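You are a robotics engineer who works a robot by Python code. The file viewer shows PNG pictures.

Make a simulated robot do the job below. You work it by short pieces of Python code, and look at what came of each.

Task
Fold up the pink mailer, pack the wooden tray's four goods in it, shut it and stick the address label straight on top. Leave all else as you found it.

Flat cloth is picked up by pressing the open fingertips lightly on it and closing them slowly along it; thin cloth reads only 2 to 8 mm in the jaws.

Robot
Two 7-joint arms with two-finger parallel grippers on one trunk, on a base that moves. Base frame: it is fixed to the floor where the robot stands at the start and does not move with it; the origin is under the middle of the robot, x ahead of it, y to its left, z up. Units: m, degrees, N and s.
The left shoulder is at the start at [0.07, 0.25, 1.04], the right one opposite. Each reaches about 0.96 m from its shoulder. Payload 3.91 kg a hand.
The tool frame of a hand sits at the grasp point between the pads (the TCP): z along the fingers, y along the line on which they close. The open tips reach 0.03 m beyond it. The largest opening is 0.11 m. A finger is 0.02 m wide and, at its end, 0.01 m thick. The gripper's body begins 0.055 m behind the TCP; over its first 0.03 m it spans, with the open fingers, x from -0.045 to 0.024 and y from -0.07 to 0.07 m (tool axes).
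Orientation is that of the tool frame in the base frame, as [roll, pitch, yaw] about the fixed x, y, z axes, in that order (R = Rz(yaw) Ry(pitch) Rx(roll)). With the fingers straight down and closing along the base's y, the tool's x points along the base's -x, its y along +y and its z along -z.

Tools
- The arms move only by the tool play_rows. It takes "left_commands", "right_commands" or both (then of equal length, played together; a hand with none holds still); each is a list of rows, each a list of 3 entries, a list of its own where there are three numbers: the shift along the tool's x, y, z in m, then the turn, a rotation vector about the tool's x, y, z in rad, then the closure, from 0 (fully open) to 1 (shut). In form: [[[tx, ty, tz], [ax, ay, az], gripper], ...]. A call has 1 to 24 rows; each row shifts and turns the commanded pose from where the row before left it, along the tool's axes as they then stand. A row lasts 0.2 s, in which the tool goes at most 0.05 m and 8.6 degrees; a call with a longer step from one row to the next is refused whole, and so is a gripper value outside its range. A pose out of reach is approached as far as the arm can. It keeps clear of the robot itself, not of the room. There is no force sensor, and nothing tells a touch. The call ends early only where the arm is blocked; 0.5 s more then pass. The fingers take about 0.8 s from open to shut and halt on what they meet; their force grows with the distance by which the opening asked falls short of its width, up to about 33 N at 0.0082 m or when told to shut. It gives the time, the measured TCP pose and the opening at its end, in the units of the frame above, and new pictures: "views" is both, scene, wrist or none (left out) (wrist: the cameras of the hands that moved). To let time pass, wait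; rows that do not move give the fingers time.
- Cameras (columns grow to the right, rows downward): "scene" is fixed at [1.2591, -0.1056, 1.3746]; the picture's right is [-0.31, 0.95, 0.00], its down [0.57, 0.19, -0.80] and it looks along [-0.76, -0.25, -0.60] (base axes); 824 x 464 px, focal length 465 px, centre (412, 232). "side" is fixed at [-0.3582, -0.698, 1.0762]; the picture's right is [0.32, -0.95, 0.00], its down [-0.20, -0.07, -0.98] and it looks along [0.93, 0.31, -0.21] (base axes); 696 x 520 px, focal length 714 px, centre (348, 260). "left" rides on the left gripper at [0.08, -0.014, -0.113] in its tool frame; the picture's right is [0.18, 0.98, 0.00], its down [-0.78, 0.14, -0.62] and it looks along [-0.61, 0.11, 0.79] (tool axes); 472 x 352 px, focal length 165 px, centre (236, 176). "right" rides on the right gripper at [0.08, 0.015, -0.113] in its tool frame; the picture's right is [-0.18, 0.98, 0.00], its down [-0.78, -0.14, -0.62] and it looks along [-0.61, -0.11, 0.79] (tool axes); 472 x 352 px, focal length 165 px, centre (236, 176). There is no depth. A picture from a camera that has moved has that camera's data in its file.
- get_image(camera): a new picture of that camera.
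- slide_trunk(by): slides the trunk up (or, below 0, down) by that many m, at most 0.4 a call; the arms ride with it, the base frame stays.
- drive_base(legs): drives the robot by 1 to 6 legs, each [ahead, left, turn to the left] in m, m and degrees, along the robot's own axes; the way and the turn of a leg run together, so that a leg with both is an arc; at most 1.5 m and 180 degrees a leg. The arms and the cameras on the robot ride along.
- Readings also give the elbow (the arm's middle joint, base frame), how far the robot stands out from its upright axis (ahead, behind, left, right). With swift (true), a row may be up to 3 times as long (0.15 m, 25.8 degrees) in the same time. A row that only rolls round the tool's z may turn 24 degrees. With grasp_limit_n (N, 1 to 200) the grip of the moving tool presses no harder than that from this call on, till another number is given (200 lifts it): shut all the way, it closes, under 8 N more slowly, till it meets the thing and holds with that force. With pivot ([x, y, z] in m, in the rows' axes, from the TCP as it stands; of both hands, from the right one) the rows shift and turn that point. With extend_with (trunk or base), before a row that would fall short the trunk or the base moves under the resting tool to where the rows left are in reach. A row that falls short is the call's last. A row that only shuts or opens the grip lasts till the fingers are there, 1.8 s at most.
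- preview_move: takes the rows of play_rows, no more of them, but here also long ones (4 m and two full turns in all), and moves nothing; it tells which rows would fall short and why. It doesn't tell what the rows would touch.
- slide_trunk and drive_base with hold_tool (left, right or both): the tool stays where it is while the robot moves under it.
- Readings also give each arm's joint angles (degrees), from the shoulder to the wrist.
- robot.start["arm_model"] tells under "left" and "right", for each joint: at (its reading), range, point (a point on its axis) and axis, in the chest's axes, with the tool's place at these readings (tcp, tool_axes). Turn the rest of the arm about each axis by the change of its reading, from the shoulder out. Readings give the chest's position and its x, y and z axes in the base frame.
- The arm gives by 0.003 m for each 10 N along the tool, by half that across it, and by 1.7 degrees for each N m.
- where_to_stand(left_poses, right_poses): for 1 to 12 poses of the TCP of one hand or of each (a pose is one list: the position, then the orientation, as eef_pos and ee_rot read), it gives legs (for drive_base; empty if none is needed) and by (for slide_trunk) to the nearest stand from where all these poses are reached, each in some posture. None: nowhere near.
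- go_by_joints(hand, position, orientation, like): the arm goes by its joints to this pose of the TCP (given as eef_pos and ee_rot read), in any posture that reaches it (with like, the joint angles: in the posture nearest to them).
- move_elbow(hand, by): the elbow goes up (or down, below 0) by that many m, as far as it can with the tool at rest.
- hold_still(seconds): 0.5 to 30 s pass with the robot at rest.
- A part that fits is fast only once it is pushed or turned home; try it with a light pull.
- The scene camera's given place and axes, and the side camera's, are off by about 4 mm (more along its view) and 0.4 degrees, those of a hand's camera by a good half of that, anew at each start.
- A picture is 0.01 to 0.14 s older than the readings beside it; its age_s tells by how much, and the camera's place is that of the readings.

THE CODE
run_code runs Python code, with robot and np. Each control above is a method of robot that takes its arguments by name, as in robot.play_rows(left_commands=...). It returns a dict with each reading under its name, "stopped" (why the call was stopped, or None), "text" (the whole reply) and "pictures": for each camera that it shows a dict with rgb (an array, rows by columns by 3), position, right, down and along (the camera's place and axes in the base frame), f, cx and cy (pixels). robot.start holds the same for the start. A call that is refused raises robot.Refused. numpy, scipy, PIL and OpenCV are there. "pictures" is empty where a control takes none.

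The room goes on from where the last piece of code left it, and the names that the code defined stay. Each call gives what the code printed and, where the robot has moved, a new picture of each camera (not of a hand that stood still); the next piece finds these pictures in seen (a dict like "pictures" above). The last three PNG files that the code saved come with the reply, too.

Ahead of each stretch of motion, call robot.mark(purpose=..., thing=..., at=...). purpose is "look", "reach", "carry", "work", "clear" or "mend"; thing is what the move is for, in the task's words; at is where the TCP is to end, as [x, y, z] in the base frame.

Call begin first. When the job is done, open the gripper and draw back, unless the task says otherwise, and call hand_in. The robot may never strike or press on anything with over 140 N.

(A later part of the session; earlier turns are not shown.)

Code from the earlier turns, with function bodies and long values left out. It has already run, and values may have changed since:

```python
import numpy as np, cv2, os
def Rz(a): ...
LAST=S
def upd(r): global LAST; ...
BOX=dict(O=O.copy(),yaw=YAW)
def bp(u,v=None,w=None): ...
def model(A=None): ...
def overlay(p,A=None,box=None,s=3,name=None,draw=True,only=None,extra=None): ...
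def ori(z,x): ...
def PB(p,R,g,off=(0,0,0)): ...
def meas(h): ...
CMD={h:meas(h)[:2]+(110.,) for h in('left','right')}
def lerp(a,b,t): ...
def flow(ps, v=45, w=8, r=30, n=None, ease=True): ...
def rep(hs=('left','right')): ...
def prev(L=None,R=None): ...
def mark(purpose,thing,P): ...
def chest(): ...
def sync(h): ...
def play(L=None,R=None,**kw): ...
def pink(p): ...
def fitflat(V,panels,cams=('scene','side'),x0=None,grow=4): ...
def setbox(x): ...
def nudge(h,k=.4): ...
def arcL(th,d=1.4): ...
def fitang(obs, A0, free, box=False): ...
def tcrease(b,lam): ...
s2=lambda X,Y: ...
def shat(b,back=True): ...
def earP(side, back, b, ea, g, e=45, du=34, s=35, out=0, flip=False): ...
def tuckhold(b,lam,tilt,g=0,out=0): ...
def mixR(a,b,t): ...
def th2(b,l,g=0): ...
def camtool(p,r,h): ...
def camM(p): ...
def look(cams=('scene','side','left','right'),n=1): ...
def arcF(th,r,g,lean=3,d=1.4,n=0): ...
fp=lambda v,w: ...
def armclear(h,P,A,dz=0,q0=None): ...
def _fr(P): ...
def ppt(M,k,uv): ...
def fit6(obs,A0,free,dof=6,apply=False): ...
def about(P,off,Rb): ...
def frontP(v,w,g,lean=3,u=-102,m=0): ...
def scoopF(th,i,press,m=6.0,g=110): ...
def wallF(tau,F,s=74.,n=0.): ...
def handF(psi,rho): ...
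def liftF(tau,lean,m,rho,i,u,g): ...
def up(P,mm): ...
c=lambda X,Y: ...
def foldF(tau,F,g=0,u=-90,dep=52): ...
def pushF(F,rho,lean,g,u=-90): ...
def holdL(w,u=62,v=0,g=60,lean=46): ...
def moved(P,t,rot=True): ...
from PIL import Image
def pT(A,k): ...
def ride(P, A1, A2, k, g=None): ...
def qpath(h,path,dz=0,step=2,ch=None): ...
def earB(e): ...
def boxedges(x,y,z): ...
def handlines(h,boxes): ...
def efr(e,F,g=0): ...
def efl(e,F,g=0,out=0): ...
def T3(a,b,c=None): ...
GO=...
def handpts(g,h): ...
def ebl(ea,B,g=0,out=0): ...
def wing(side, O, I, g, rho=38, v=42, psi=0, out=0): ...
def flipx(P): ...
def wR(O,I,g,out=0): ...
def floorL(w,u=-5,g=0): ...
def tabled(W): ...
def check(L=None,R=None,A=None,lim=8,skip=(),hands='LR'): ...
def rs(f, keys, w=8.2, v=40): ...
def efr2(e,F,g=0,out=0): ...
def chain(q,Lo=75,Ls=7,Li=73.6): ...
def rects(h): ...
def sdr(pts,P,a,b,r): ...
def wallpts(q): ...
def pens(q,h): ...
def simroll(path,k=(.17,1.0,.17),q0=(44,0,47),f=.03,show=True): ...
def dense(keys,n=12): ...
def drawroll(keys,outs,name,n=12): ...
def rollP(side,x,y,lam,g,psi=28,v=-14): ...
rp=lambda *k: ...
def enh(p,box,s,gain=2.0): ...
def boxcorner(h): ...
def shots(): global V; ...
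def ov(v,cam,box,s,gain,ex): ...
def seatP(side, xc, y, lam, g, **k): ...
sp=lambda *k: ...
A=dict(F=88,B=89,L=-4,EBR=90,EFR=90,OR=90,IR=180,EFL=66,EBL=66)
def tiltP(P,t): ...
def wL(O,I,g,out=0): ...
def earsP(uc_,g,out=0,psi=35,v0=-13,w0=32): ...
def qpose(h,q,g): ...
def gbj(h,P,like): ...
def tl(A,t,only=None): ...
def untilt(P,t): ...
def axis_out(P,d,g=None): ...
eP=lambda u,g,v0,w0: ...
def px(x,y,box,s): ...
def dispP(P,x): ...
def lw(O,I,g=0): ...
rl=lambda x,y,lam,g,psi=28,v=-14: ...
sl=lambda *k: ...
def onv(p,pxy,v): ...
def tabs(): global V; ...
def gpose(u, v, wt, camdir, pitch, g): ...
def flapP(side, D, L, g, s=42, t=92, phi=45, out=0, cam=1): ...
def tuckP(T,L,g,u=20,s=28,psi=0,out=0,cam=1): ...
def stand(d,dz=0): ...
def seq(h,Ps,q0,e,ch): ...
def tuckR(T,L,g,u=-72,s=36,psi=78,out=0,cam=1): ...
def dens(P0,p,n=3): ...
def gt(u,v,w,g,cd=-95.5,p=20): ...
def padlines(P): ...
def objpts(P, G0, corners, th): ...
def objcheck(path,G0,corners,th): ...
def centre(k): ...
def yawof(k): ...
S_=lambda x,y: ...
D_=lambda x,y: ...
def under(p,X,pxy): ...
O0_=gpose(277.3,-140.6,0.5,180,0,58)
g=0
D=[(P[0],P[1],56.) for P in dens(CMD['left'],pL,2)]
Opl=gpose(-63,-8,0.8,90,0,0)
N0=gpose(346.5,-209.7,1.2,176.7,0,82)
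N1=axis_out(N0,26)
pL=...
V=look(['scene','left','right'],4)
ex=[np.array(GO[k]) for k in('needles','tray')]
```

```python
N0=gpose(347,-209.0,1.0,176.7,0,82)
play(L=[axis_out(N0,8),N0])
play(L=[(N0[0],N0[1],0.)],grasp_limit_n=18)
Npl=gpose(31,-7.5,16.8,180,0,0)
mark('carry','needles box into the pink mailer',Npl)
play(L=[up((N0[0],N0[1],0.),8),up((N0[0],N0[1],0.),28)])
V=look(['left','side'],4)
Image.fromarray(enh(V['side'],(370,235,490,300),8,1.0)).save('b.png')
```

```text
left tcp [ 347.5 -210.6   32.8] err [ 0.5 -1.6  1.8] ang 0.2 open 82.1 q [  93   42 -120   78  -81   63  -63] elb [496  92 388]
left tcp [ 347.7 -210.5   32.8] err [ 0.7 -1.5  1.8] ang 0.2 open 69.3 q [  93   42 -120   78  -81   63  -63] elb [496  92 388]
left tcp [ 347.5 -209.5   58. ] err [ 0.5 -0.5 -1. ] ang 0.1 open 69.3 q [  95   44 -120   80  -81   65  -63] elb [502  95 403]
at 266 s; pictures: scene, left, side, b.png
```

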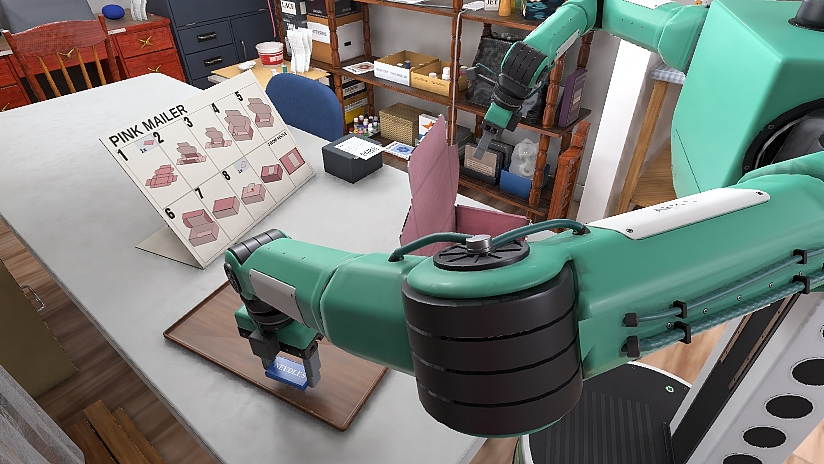

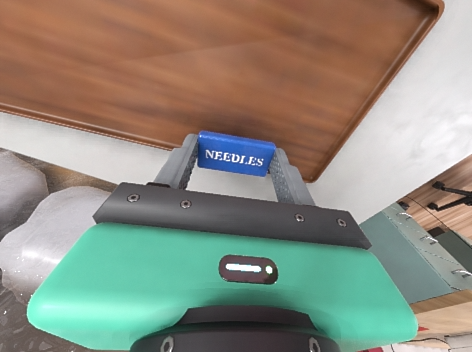

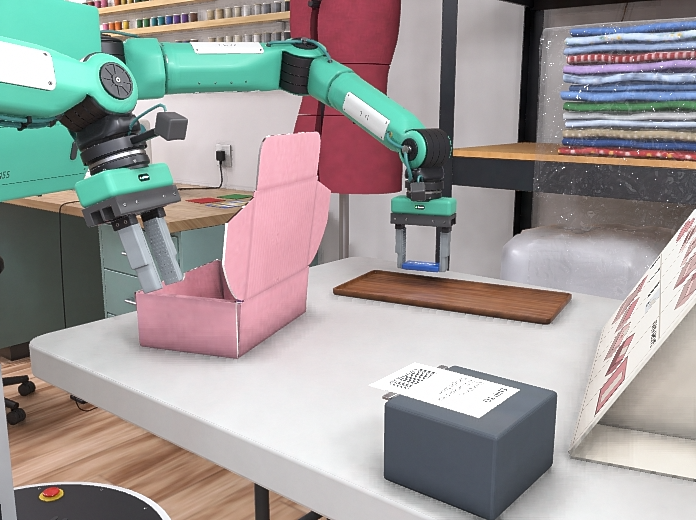

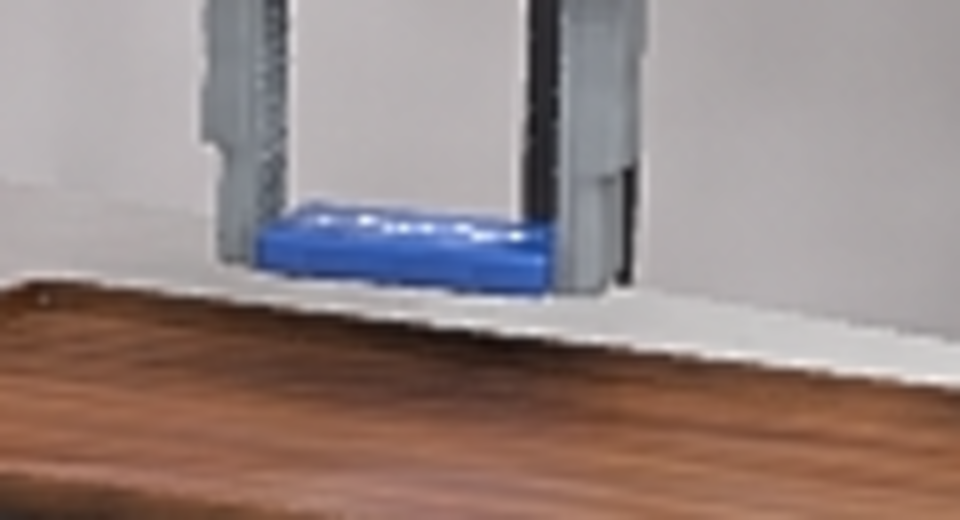

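```python
g=0
pL=flow([CMD['left'],gpose(340,-190,66,177,0,g),gpose(272,8,104,179,0,g),gpose(110,6,104,180,0,g),gpose(31,-2,102,180,0,g),gpose(31,-7.5,27,180,0,g)],r=65,v=40)+[Npl]
check(L=[(P[0],P[1],80.) for P in dens(CMD['left'],pL,2)],A=A,lim=20,hands='L')
play(L=pL)
V=look(['scene','left','right'],3)
Image.fromarray(enh(V['right'],(0,130,200,270),5,1.3)).save('b.png')
```

```text
clear: {'L-R': (133.2, 27), 'L.f+/table': (19.3, 31), 'L.f-/table': (19.3, 31), 'L.f-/B': (16.1, 31), 'L.f-/L': (17.7, 31), 'L.f+/base': (18.0, 31), 'L.f-/base': (18.0, 31)}
left tcp [31.  -8.3 47.4] err [-0.  -0.8  0.6] ang 0.2 open 69.3 q [  94   20 -118  113  -98   64    1] elb [365   7 403]
at 270 s; pictures: scene, left, side, b.png
```

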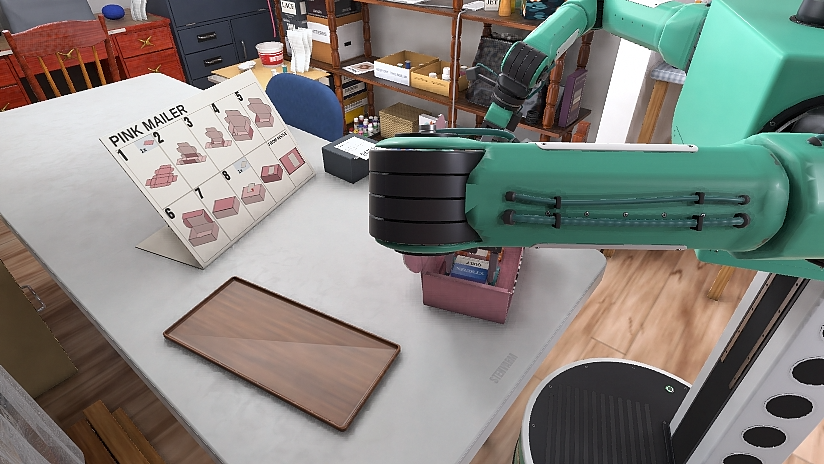

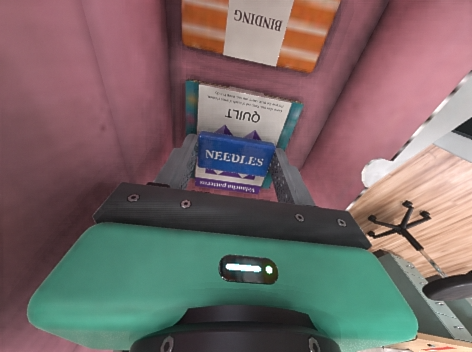

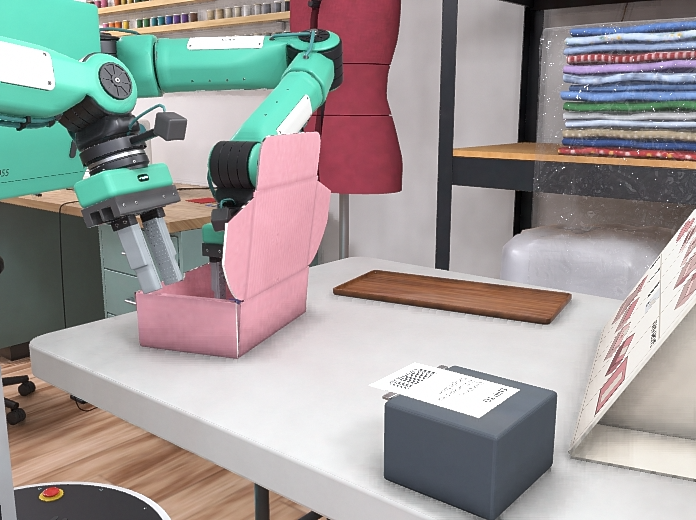

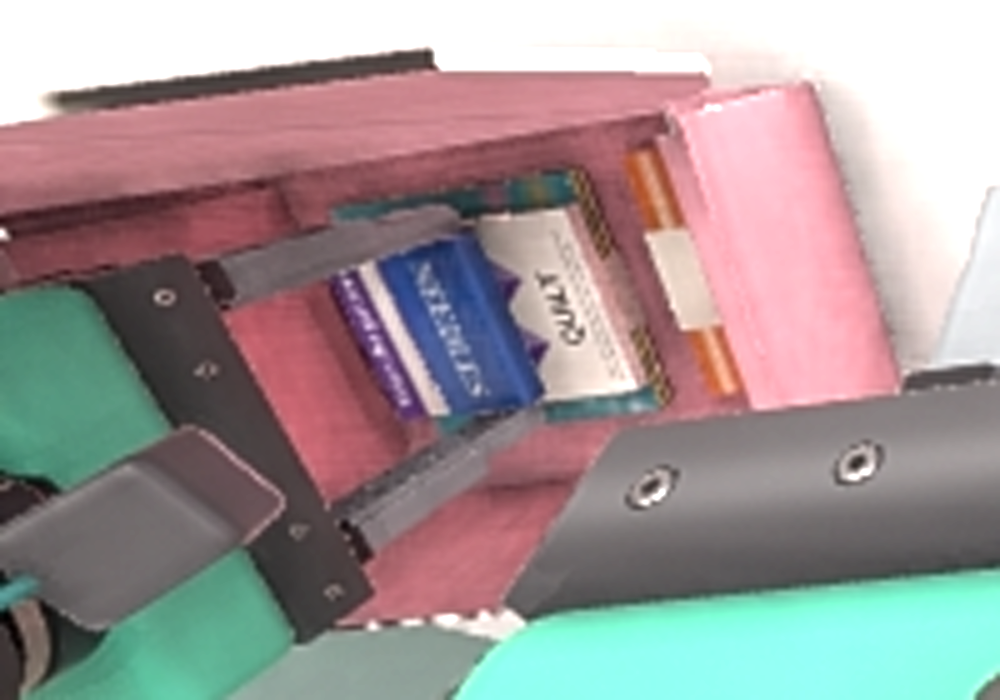

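```python
Lu=gpose(60,-4,135,180,0,46)
mark('clear','needles box',Lu)
play(L=[(Npl[0],Npl[1],80.)]+flow([(Npl[0],Npl[1],80.),gpose(31,-5,75,180,0,78),Lu],r=30,v=42),grasp_limit_n=200)
r=upd(robot.drive_base(legs=[[-0.11,0,0]]));print(r['stopped'],r['robot x, y, heading']);sync('left');sync('right');rep()
V=look(['scene','left','right','side'],5)
overlay(V['scene'],A,(380,90,560,340),4,'a.png',only=['base','F','B','OL','OR','L','T','DL','DR'])
overlay(V['side'],A,(110,120,360,380),4,'c.png',only=['base','F','B','OL','OR','L','T','DL','DR'])
```

```text
left tcp [ 60.2  -4.  163.6] err [ 0.2 -0.  -1.4] ang 0.2 open 45.7 q [ 104   28 -111  120  -86   71   -3] elb [413  39 474]
None [0.5259, 0.3465, -88.0]
left tcp [ 54.8 103.9 162.8] err [0. 0. 0.] ang 0.0 open 45.7 q [ 104   28 -111  120  -86   71   -3] elb [402 147 473]
right tcp [-261.9   56.5  156.7] err [0. 0. 0.] ang 0.0 open 29.5 q [  92   61 -102  132 -116   77   78] elb [-610  240  394]
at 273 s; pictures: scene, right, left, side, a.png, c.png
```

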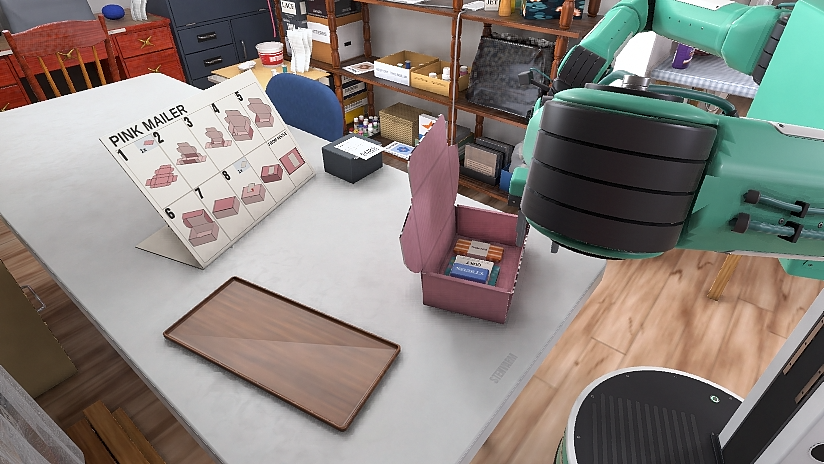

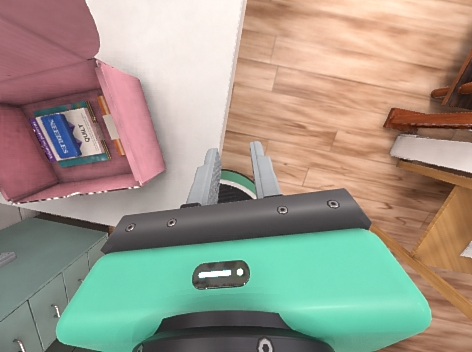

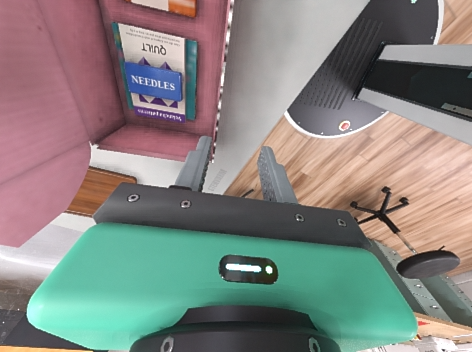

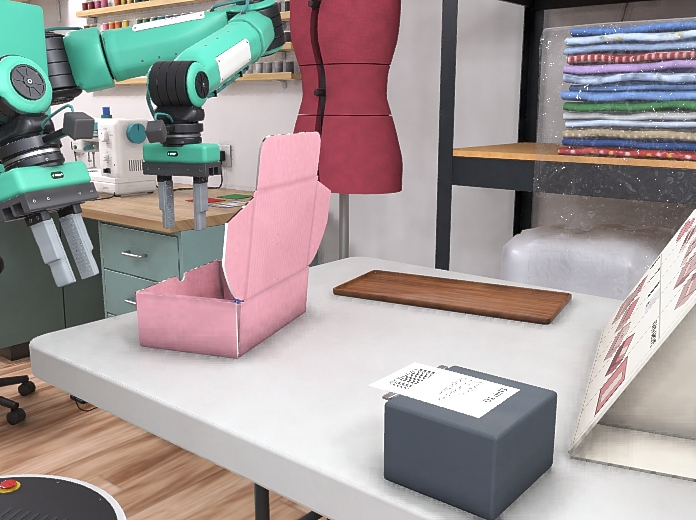

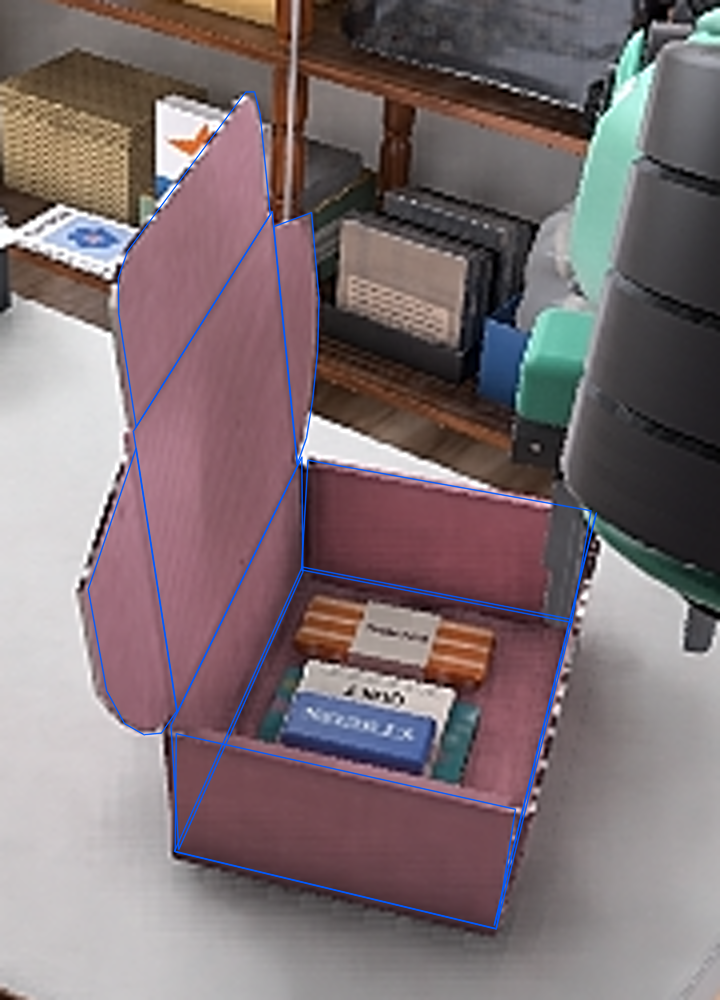

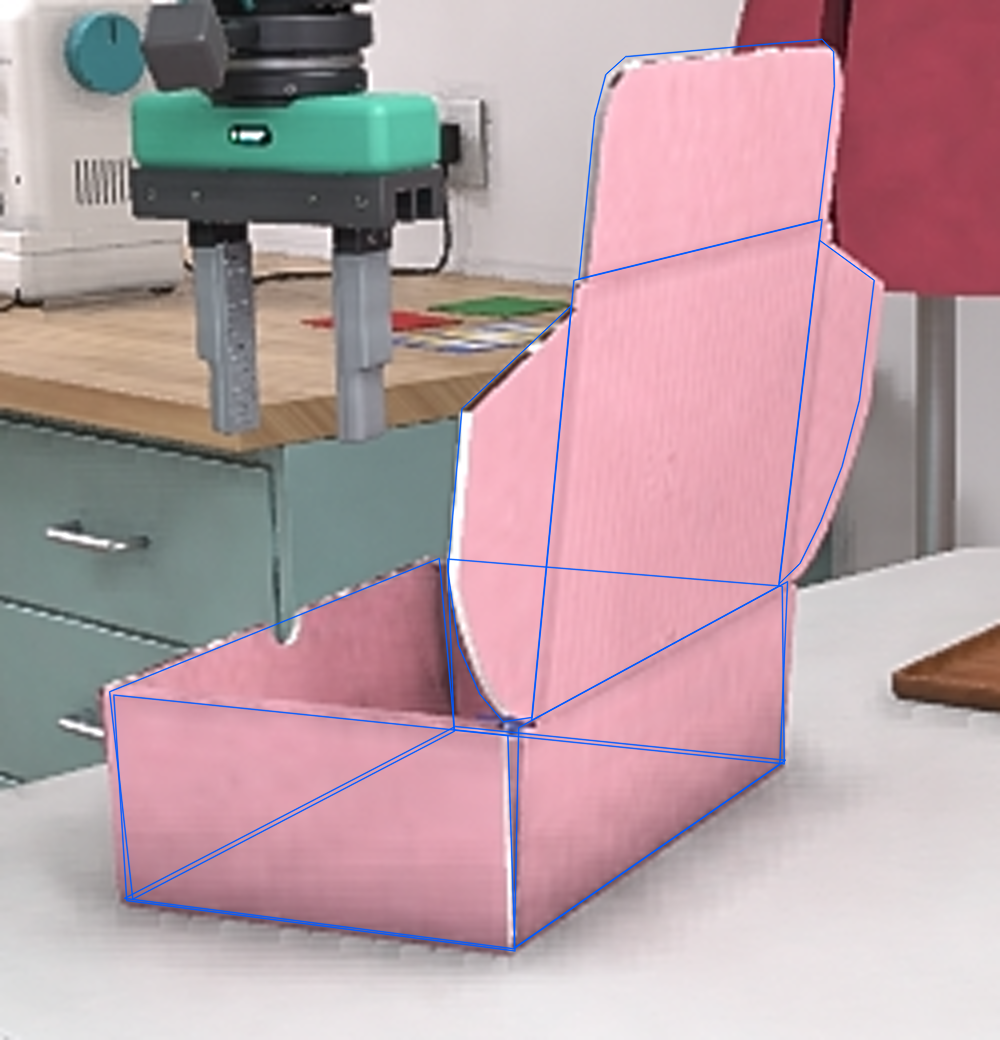

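```python
Sx=lambda x,y: px(x,y,(380,90),4);Dx=lambda x,y: px(x,y,(110,120),4)
obs=[(V['scene'],Sx(173,856),'base',(117.8,-76,-2.7)),(V['scene'],Sx(500,933),'base',(117.8,76,-2.7)),(V['scene'],Sx(83,585),'DL',(171,-266,-1.3)),(V['scene'],Sx(310,214),'DR',(-171,-266,-1.3)),
(V['scene'],Sx(166,732),'B',(114,-150,-2.7)),(V['side'],Dx(120,903),'base',(-117.8,76,-2.7)),(V['side'],Dx(513,951),'base',(-117.8,-75,-2.7)),(V['side'],Dx(788,765),'base',(117.8,-76,-2.7)),
(V['side'],Dx(467,412),'DR',(-171,-266,-1.3)),(V['side'],Dx(882,283),'DL',(171,-266,-2.7)),(V['side'],Dx(795,583),'B',(114,-150,-2.7)),(V['side'],Dx(103,690),'F',(-114,149,-2.7))]
Af,xx_=fit6(obs,A,['B','L','F'],dof=3)
def tuckL(T,L,g,u=78,s=42,psi=78,out=0):
    ps=np.radians(psi);z=np.array([-np.sin(ps),np.cos(ps),0]);xx=np.array([np.cos(ps),np.sin(ps),0])
    P=PB(np.array([u,-297-s,-1.3])-z*out,ori(z,xx),g,off=(0,0,30))
    return ride(P,{},{'B':A['B'],'L':L,'T':T},'T')
def anchorR(w,v=10,lean=15,g=0,yaw=0):
    l=np.radians(lean);z=np.array([np.sin(l),0,-np.cos(l)]);xx=np.array([np.cos(l),0,np.sin(l)])
    return PB((-117.9,v,w),ori(z,xx),g,off=(3.4,0,30))
ch=chest()
for side,h in((1,'left'),(-1,'right')):
    print('flap',h)
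    Ps=[flapP(side,D,L,0,t=88,phi=84) for D,L in[(0,-5),(45,-5),(93,-5),(93,25),(93,50)]]
    seq(h,Ps,[67,36,-60,106,-95,107,-28],-.1,ch)
print('tuck');seq('left',[tuckL(T,50,0) for T in(0,45,96)],[60,68,-96,98,0,45,-37],-.1,ch)
print('anchor');seq('right',[anchorR(73.3)],[67,36,-60,106,-95,107,-28],-.1,ch)
```

```text
t [0.7 0.6 0. ] rot [ 0.   -0.   -0.05] {'B': 86.8, 'L': -4.9, 'F': 87.2} 
res [-0.2  0.6 -0.5  1.1  0.1  1.2 -0.4 -0.2 -0.1 -1.  -0.1  0.7 -0.6  1.5  0.1  0.1  0.1 -0.6 -0.  -0.3 -0.3  0.3 -0.   0.3]
flap left
   [ 72  27 -63  79 -99 107 -43] err 0.0 [402 151 287]
   [  72   30  -64   90 -100  105    8] err 0.0 [418 160 287]
   [  73   26  -66   92 -104  108   61] err 0.0 [393 146 287]
   [  72   37  -78  120 -130   92   79] err 0.0 [457 187 287]
   [  83   36 -111  130 -164   86  108] err 0.2 [457 175 339]
flap right
   [ 72  28 -63  83 -98 105 -35] err 0.0 [-438  115  286]
   [  72   30  -64   93 -100  105   16] err 0.0 [-448  120  286]
   [  73   25  -66   93 -103  108   69] err 0.0 [-417  107  286]
   [  72   33  -79  120 -130   96   87] err 0.0 [-467  130  286]
   [  76   32 -104  130 -164   96  108] err 0.0 [-460  122  301]
tuck
   [ 60  62 -78 117 -23  29  42] err 0.0 [571 330 288]
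   [ 61  62 -90 116  11  28 -41] err 0.0 [571 330 288]
   [  67   55 -105  104   27   47 -107] err 0.0 [545 282 288]
anchor
   [  70   42  -81  109 -100   77  -22] err 0.0 [-516  162  287]
at 273 s; pictures: none, as the robot has not moved
```

```python
BOX['O']=bp(.7,.6,0);A.update(B=86.8,F=87.2,L=-4.9)
fp=lambda side,D,L,g,out=0: flapP(side,D,L,g,s=42,t=90,phi=85,out=out)
tk=lambda T,L,g,out=0: tuckL(T,L,g,u=81,s=38,psi=85,out=out)
L0=A['L']
apL=flow([CMD['left'],(lambda P:(P[0]+Rz(BOX['yaw'])@[-.01,.05,.012],P[1],34))(fp(1,0,L0,34,58)),fp(1,0,L0,32,58),fp(1,0,L0,30,40)],r=30,v=42)
apR=flow([CMD['right'],(lambda P:(P[0]+Rz(BOX['yaw'])@[-.02,.05,.012],P[1],34))(fp(-1,0,L0,34,58)),fp(-1,0,L0,32,58),fp(-1,0,L0,30,40)],r=30,v=42)
apL=flow([CMD['left'],(lambda P:(P[0]+Rz(BOX['yaw'])@[-.01,.05,.012],P[1],34))(fp(1,0,L0,34,58)),fp(1,0,L0,32,58),fp(1,0,L0,30,40)],r=30,v=42,n=len(apR))
print(len(apL),len(apR));check(L=dens(CMD['left'],apL,2),R=dens(CMD['right'],apR,2),A=A,lim=15)
DLs=[(D,L0) for D in np.linspace(0,93,13)[1:]]+[(93,L) for L in np.linspace(L0,46,8)[1:]]
fL=[fp(1,D,L,0) for D,L in DLs];fR=[fp(-1,D,L,0) for D,L in DLs]
check(L=fL,R=fR,A=[{**A,'DL':D,'DR':D,'L':L} for D,L in DLs],lim=15,skip=('DL','DR'))
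A1={**A,'DL':93,'DR':93,'L':46}
trL=[fp(1,93,46,20)]+flow([fp(1,93,46,20),fp(1,93,46,24,48),lerp(fp(1,93,46,30,75),tk(0,46,30,70),.5),tk(0,46,28,45),tk(0,46,24,10)],r=25,v=42)
print('to tuck',len(trL));check(L=dens(fL[-1],trL,2)[2:],R=[fR[-1]],A=A1,lim=15,hands='L')
trR=[fp(-1,93,46,20)]+flow([fp(-1,93,46,20),fp(-1,93,46,24,50),lerp(fp(-1,93,46,20,60),anchorR(150,g=10),.5),(lambda P:(P[0]+[-.022,0,0],P[1],0))(anchorR(125)),anchorR(85)],r=20,v=42)
print('to anchor',len(trR));check(L=[tk(0,46,0)],R=dens(fR[-1],trR,2)[2:],A=A1,lim=15,hands='R')
TLs=[(T,46) for T in np.linspace(0,99,14)[1:]]+[(99,L) for L in (53,60,66,71)]
check(L=[tk(T,L,2.7) for T,L in TLs],R=[anchorR(73.3)],A=[{**A1,'T':T,'L':L} for T,L in TLs],lim=12,skip=('T',))
for L in(60,64,66,68,70,72): print(L,np.round(model({**A1,'T':99,'L':L})['T'][4],1),np.round(model({**A1,'T':99,'L':L})['T'][0],1))
print(np.round(model(A1)['F'][2],1))
```

```text
14 14
clear: {'L-R': (124.4, 27)}
clear: {'L-R': (91.2, 11)}
to tuck 18
clear: {'L-R': (91.2, 0), 'L.f+/DL': (9.8, 2), 'L.f-/DL': (10.6, 0), 'L.f+/T': (8.6, 22), 'L.f-/T': (12.0, 33)}
to anchor 16
clear: {'L-R': (129.3, 0), 'R.f+/DR': (4.1, 12), 'R.f-/DR': (0.6, 17), 'R.body/T': (11.4, 14), 'R.f+/OR': (12.7, 29), 'R.f+/IR': (14.5, 29), 'R.f-/OR': (12.7, 29), 'R.f-/IR': (14.5, 29)}
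clear: {'L-R': (145.3, 0), 'R.f+/DR': (8.6, 16), 'R.f+/OR': (1.4, 0), 'R.f+/IR': (3.4, 16), 'R.f-/EFR': (8.5, 16), 'R.f-/DR': (8.8, 16), 'R.f-/OR': (1.4, 0), 'R.f-/IR': (3.4, 16), 'L.f-/DL': (2.2, 16), 'L.f+/F': (10.0, 16), 'L.f+/EFL': (9.1, 16), 'L.f+/OL': (8.1, 16), 'L.f+/IL': (8.7, 16), 'L.f-/EFL': (5.6, 16), 'L.f-/OL': (4.4, 16), 'L.f-/IL': (4.9, 16)}
60 [83.  70.1 91.2] [-101.    41.8  154.1]
64 [83.  70.9 80.7] [-101.    47.1  145.5]
66 [83.  71.  75.5] [-101.    49.5  141. ]
68 [83.  71.  70.3] [-101.    51.7  136.5]
70 [83.  70.7 65. ] [-101.    53.8  131.9]
72 [83.  70.3 59.8] [-101.    55.7  127.2]
[113.5  77.4  72.8]
at 273 s; pictures: none, as the robot has not moved
```

```python
prev(L=apL,R=apR)
mark('reach','dust flaps of the pink mailer',fp(1,0,L0,0))
play(L=apL,R=apR)
V=look(['scene','left','right','side'],3)
im=[overlay(V[h],A,(120,20,360,220),3,None,only=['L','T','DL','DR','OL','OR','B'],extra=padlines(fp(s,0,L0,28))) for h,s in(('left',1),('right',-1))]
Image.fromarray(np.hstack(im)).save('a.png')
```

```text
preview: every row is in reach
left tcp [ 152.5 -100.   234. ] err [-0.1  1.8  1.2] ang 0.2 open 31.0 q [ 103   30 -106   80  -68   85  -46] elb [414 152 464]
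right tcp [-153.3 -100.6  233.9] err [-0.7  1.3  1.1] ang 0.3 open 29.5 q [ 97  32 -95  83 -75  90 -36] elb [-457  111  427]
at 278 s; pictures: scene, right, left, side, a.png
```

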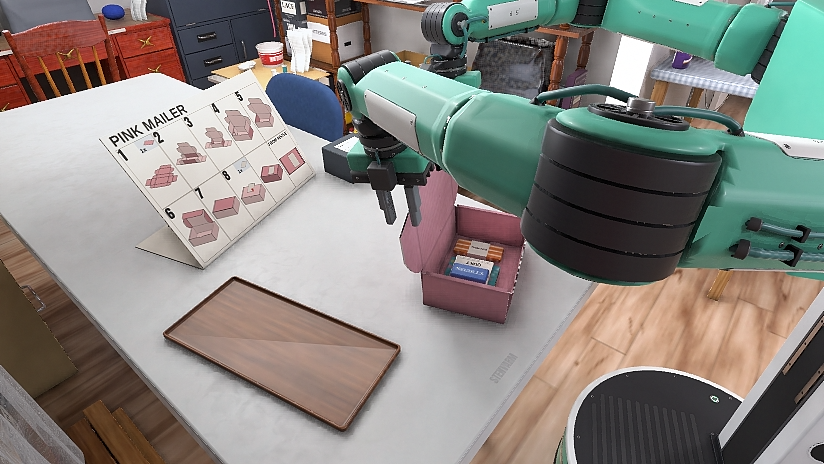

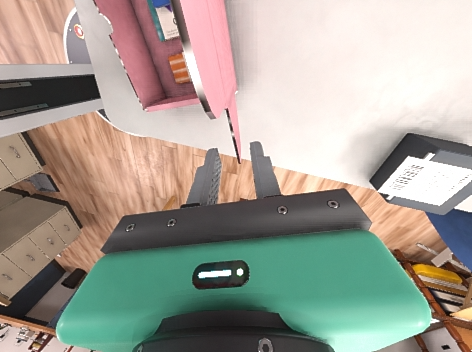

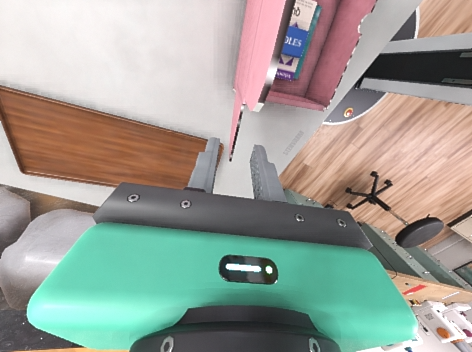

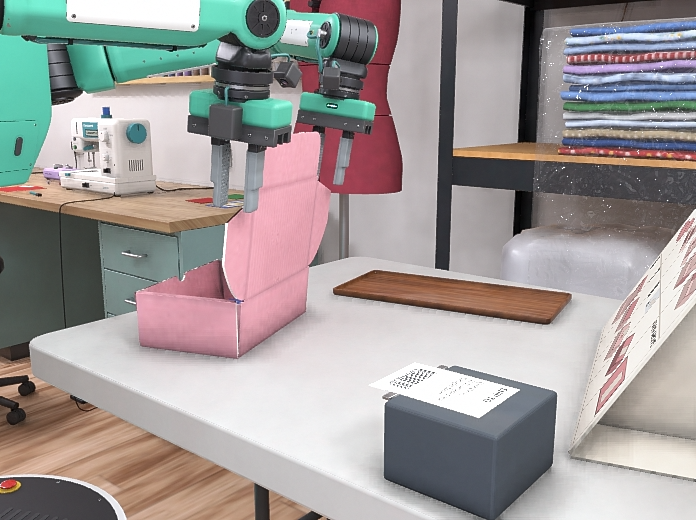

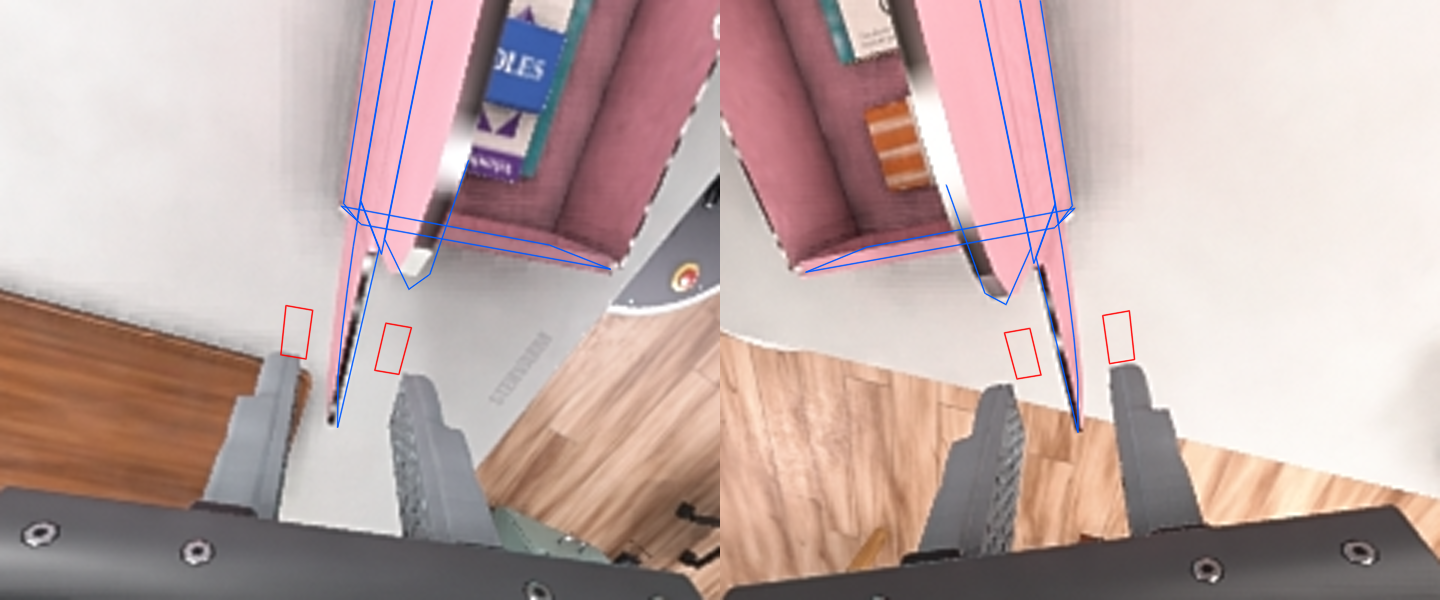

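```python
play(L=[fp(1,0,L0,24,16),fp(1,0,L0,14,0),fp(1,0,L0,0)],R=[fp(-1,0,L0,24,16),fp(-1,0,L0,14,0),fp(-1,0,L0,0)],grasp_limit_n=200)
prev(L=fL,R=fR)
ok=LAST['left_opening']<.004 and LAST['right_opening']<.004 and min(LAST['left_opening'],LAST['right_opening'])>.001
if ok:
    mark('work','dust flaps of the pink mailer',fL[11])
    play(L=fL[:12],R=fR[:12]);A.update(DL=93,DR=93)
V=look(['scene','left','right','side'],3)
im=[overlay(V[h],A,(120,20,360,220),3,None,only=['L','T','DL','DR','OL','OR','IL','IR','B']) for h in('left','right')]
Image.fromarray(np.hstack(im)).save('a.png')
overlay(V['side'],A,(110,120,360,380),4,'c.png',only=['base','F','B','OL','OR','L','T','DL','DR'])
```

```text
left tcp [148.2 -95.  194.1] err [-0.9  1.2  0.7] ang 0.2 open 2.2 q [ 100   30 -106   81  -70   82  -44] elb [417 150 443]
right tcp [-149.3  -95.5  194.8] err [-0.2  0.7  1.4] ang 0.3 open 2.1 q [ 94  32 -96  85 -77  87 -35] elb [-460  111  409]
preview: every row is in reach
left tcp [103.6 -50.8 200.1] err [1.3 1.2 0.5] ang 0.2 open 2.1 q [ 110   25 -117   93  -70   73   60] elb [388 150 504]
right tcp [-103.3  -50.2  201.1] err [-1.   1.8  1.5] ang 0.2 open 1.9 q [ 100   28 -103   94  -79   82   70] elb [-432  105  449]
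at 282 s; pictures: scene, right, left, side, a.png, c.png
```

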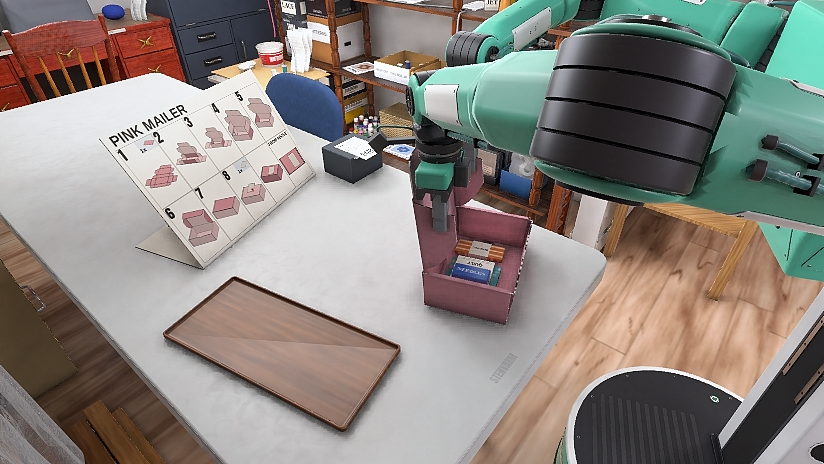

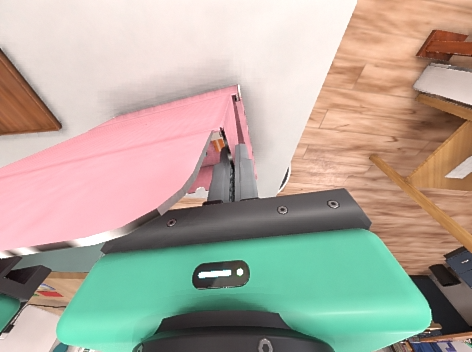

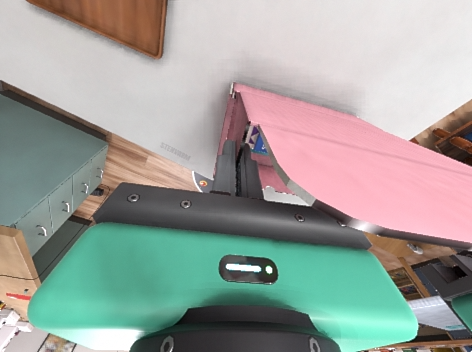

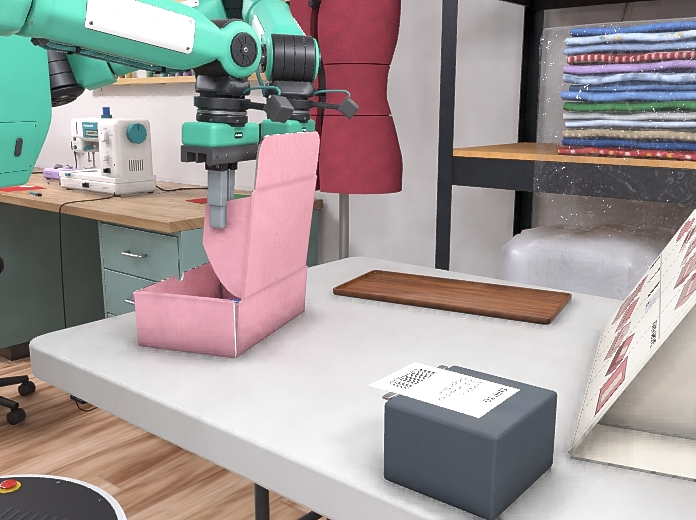

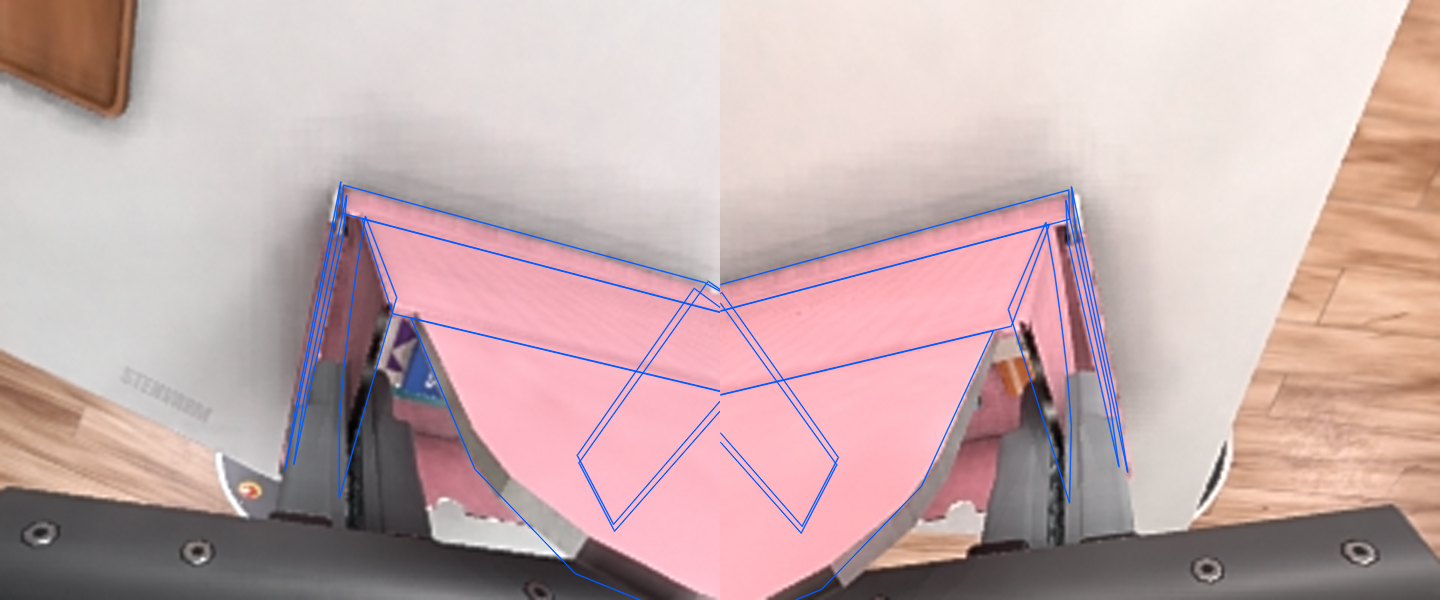

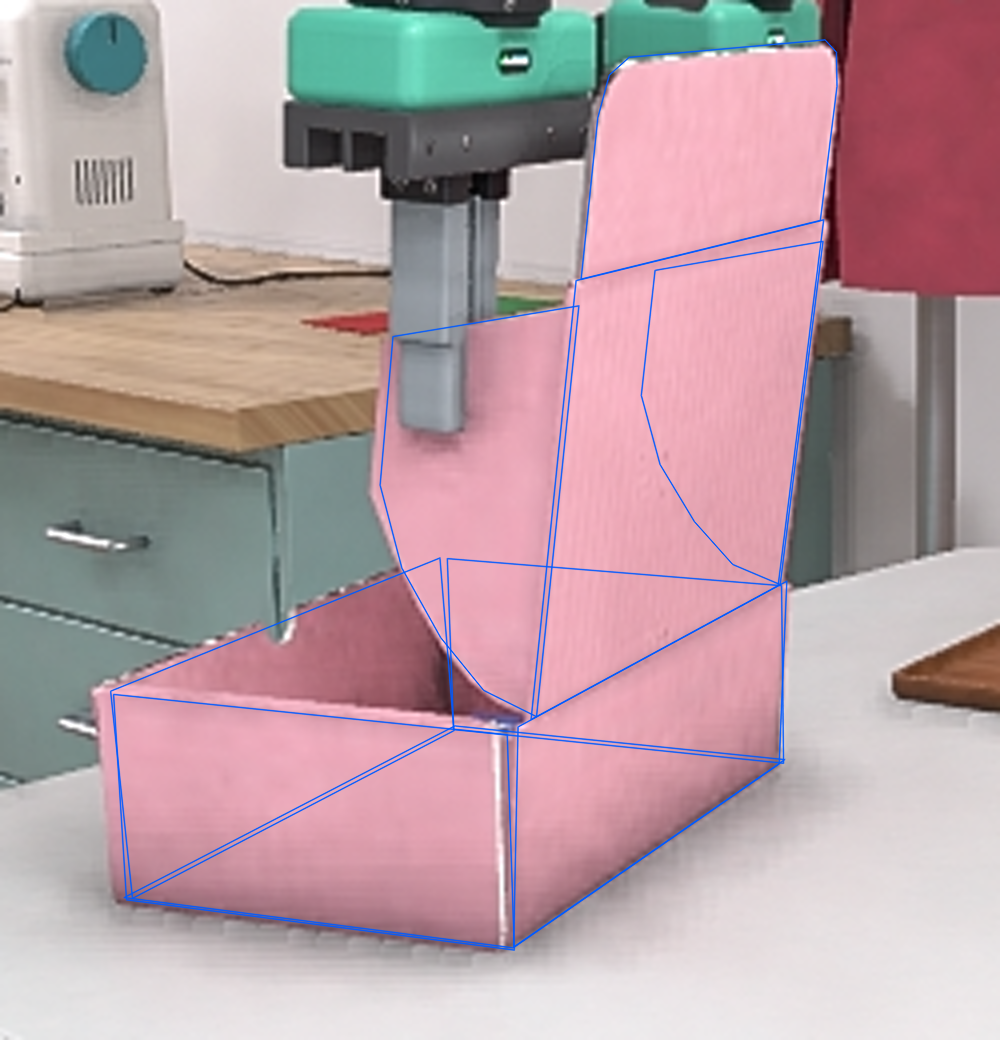

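```python
BOX['O']=bp(0,2.3,0)
PL0,PR0=CMD['left'],CMD['right'];Aref=dict(A)
lidP=lambda P,L,g=0: ride(P,Aref,{**Aref,'L':L},'L',g)
Ls=np.linspace(L0,46,9)[1:]
gL=[lidP(PL0,L) for L in Ls];gR=[lidP(PR0,L) for L in Ls]
prev(L=gL,R=gR)
mark('work','lid of the pink mailer',gL[-1])
play(L=gL[:4],R=gR[:4]);A.update(L=Ls[3]);print(A['L'])
V=look(['scene','left','right','side'],3)
im=[overlay(V[h],A,(120,20,360,220),3,None,draw=False) for h in('left','right')]
Image.fromarray(np.hstack(im)).save('a.png')
overlay(V['side'],A,(110,120,360,380),4,'c.png',only=['base','F','B','OL','OR','L','T','DL','DR'])
```

```text
preview: every row is in reach
left tcp [103.8  -1.3 177.4] err [1.6 1.7 0.6] ang 0.4 open 2.1 q [ 115   29 -125  118 -106   59   93] elb [415 171 531]
right tcp [-103.1   -1.2  178.5] err [-0.8  1.9  1.7] ang 0.1 open 1.9 q [ 103   31 -110  118 -110   74   97] elb [-455  112  459]
20.549999999999997
at 283 s; pictures: scene, right, left, side, a.png, c.png
```

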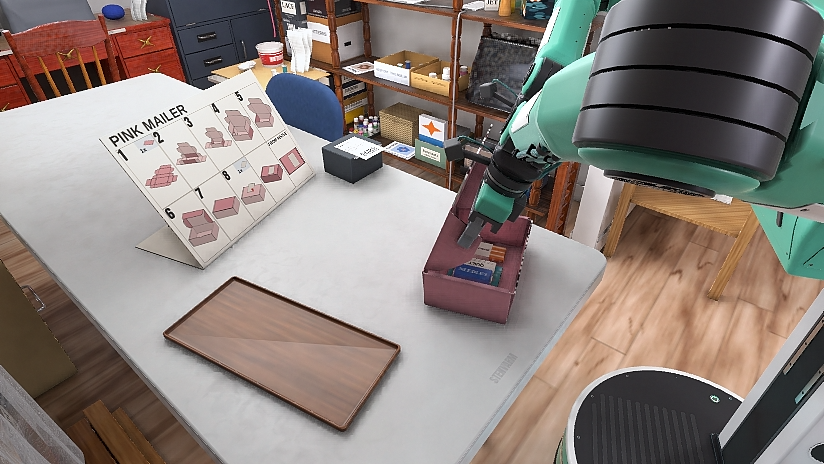

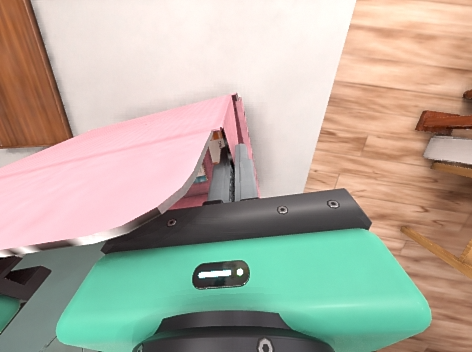

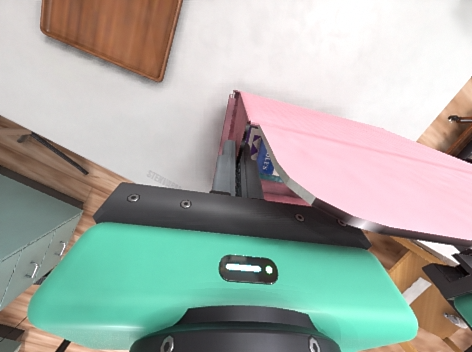

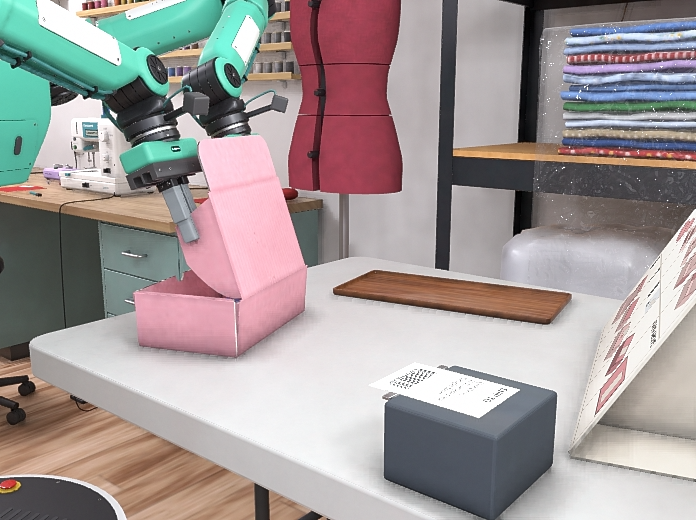

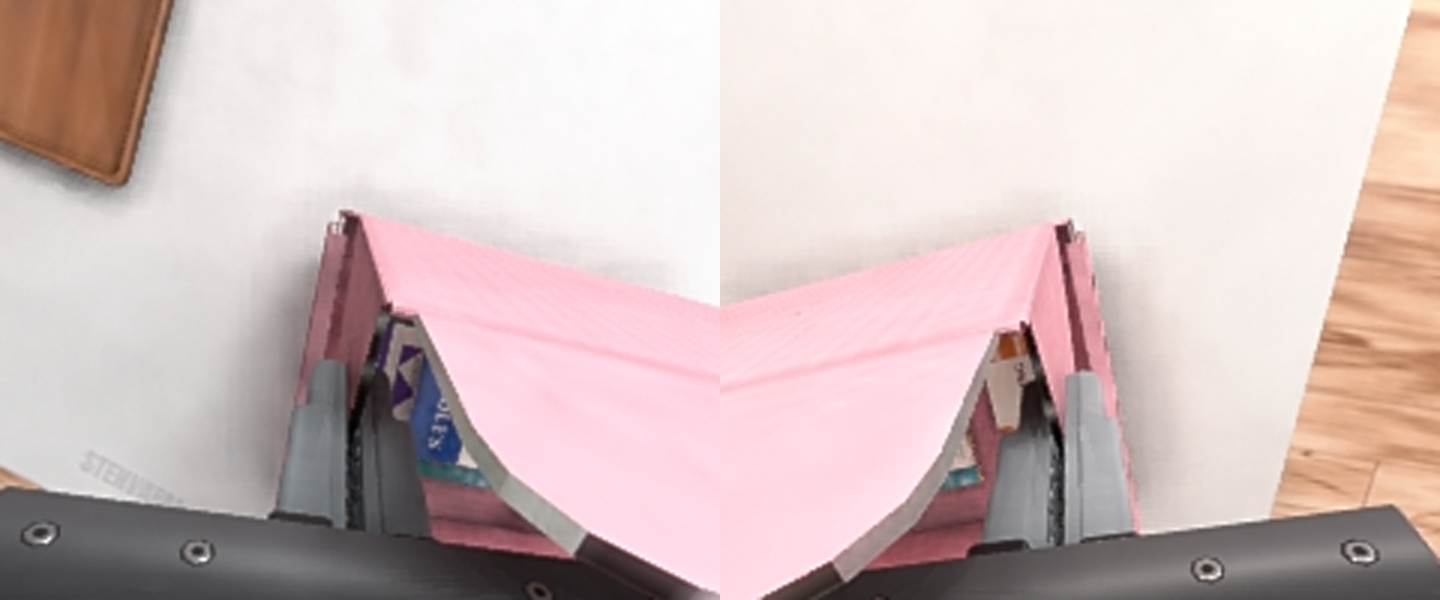

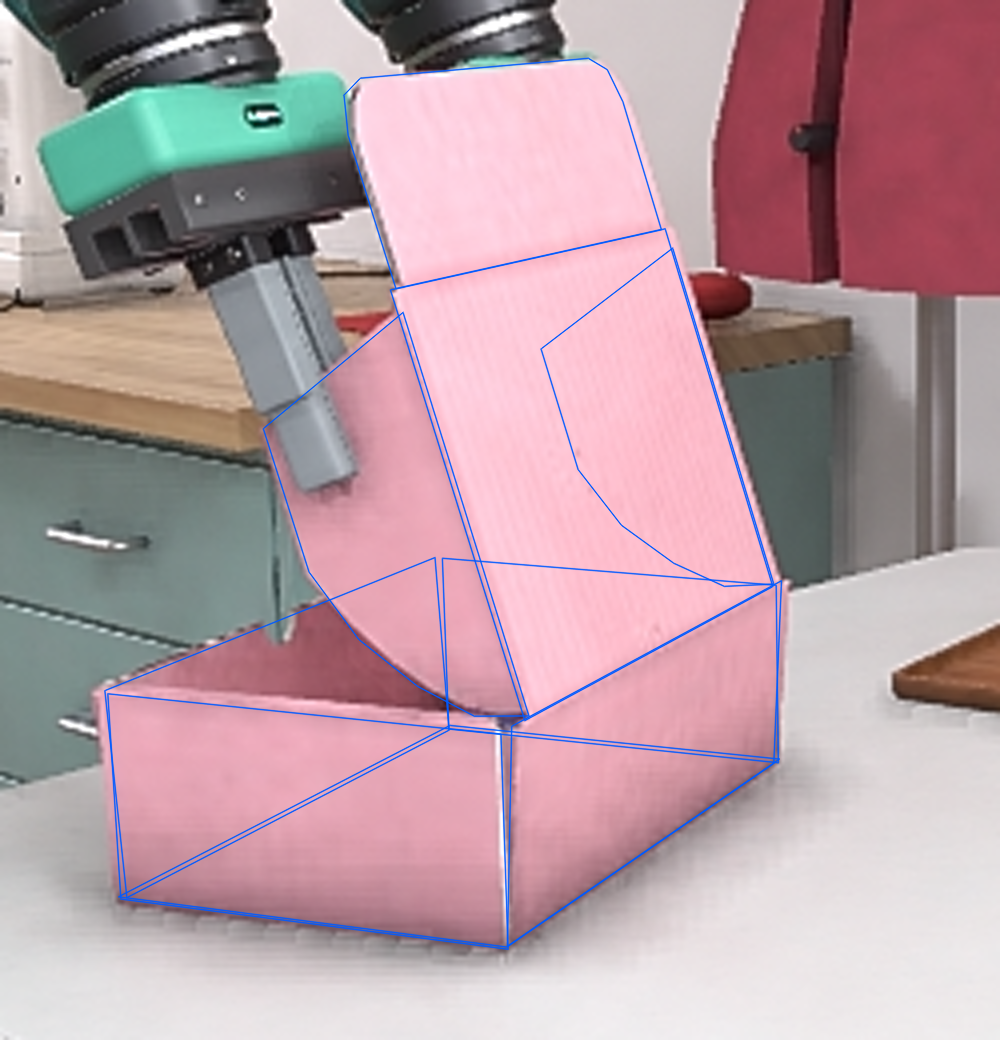

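```python
play(L=gL[4:],R=gR[4:]);A.update(L=46)
V=look(['scene','left','right','side'],4)
im=[overlay(V[h],A,(120,20,360,220),3,None,only=['L','T','DL','DR','OL','OR','IL','IR','B']) for h in('left','right')]
Image.fromarray(np.hstack(im)).save('a.png')
overlay(V['side'],A,(110,160,340,380),4,'c.png',only=['base','F','B','OL','OR','L','T','DL','DR'])
overlay(V['scene'],A,(400,170,600,340),5,'b.png',only=['base','F','B','OL','OR','L','T','DL','DR'])
```

```text
left tcp [104.2  34.8 134.2] err [2.  1.4 0. ] ang 0.4 open 2.1 q [ 104   29 -129  131 -152   76  123] elb [413 150 463]
right tcp [-102.4   34.9  135.3] err [-0.1  1.5  1.1] ang 0.3 open 1.9 q [  96   26 -120  130 -149   86  123] elb [-427   97  424]
at 284 s; pictures: scene, right, left, side, a.png, c.png, b.png
```

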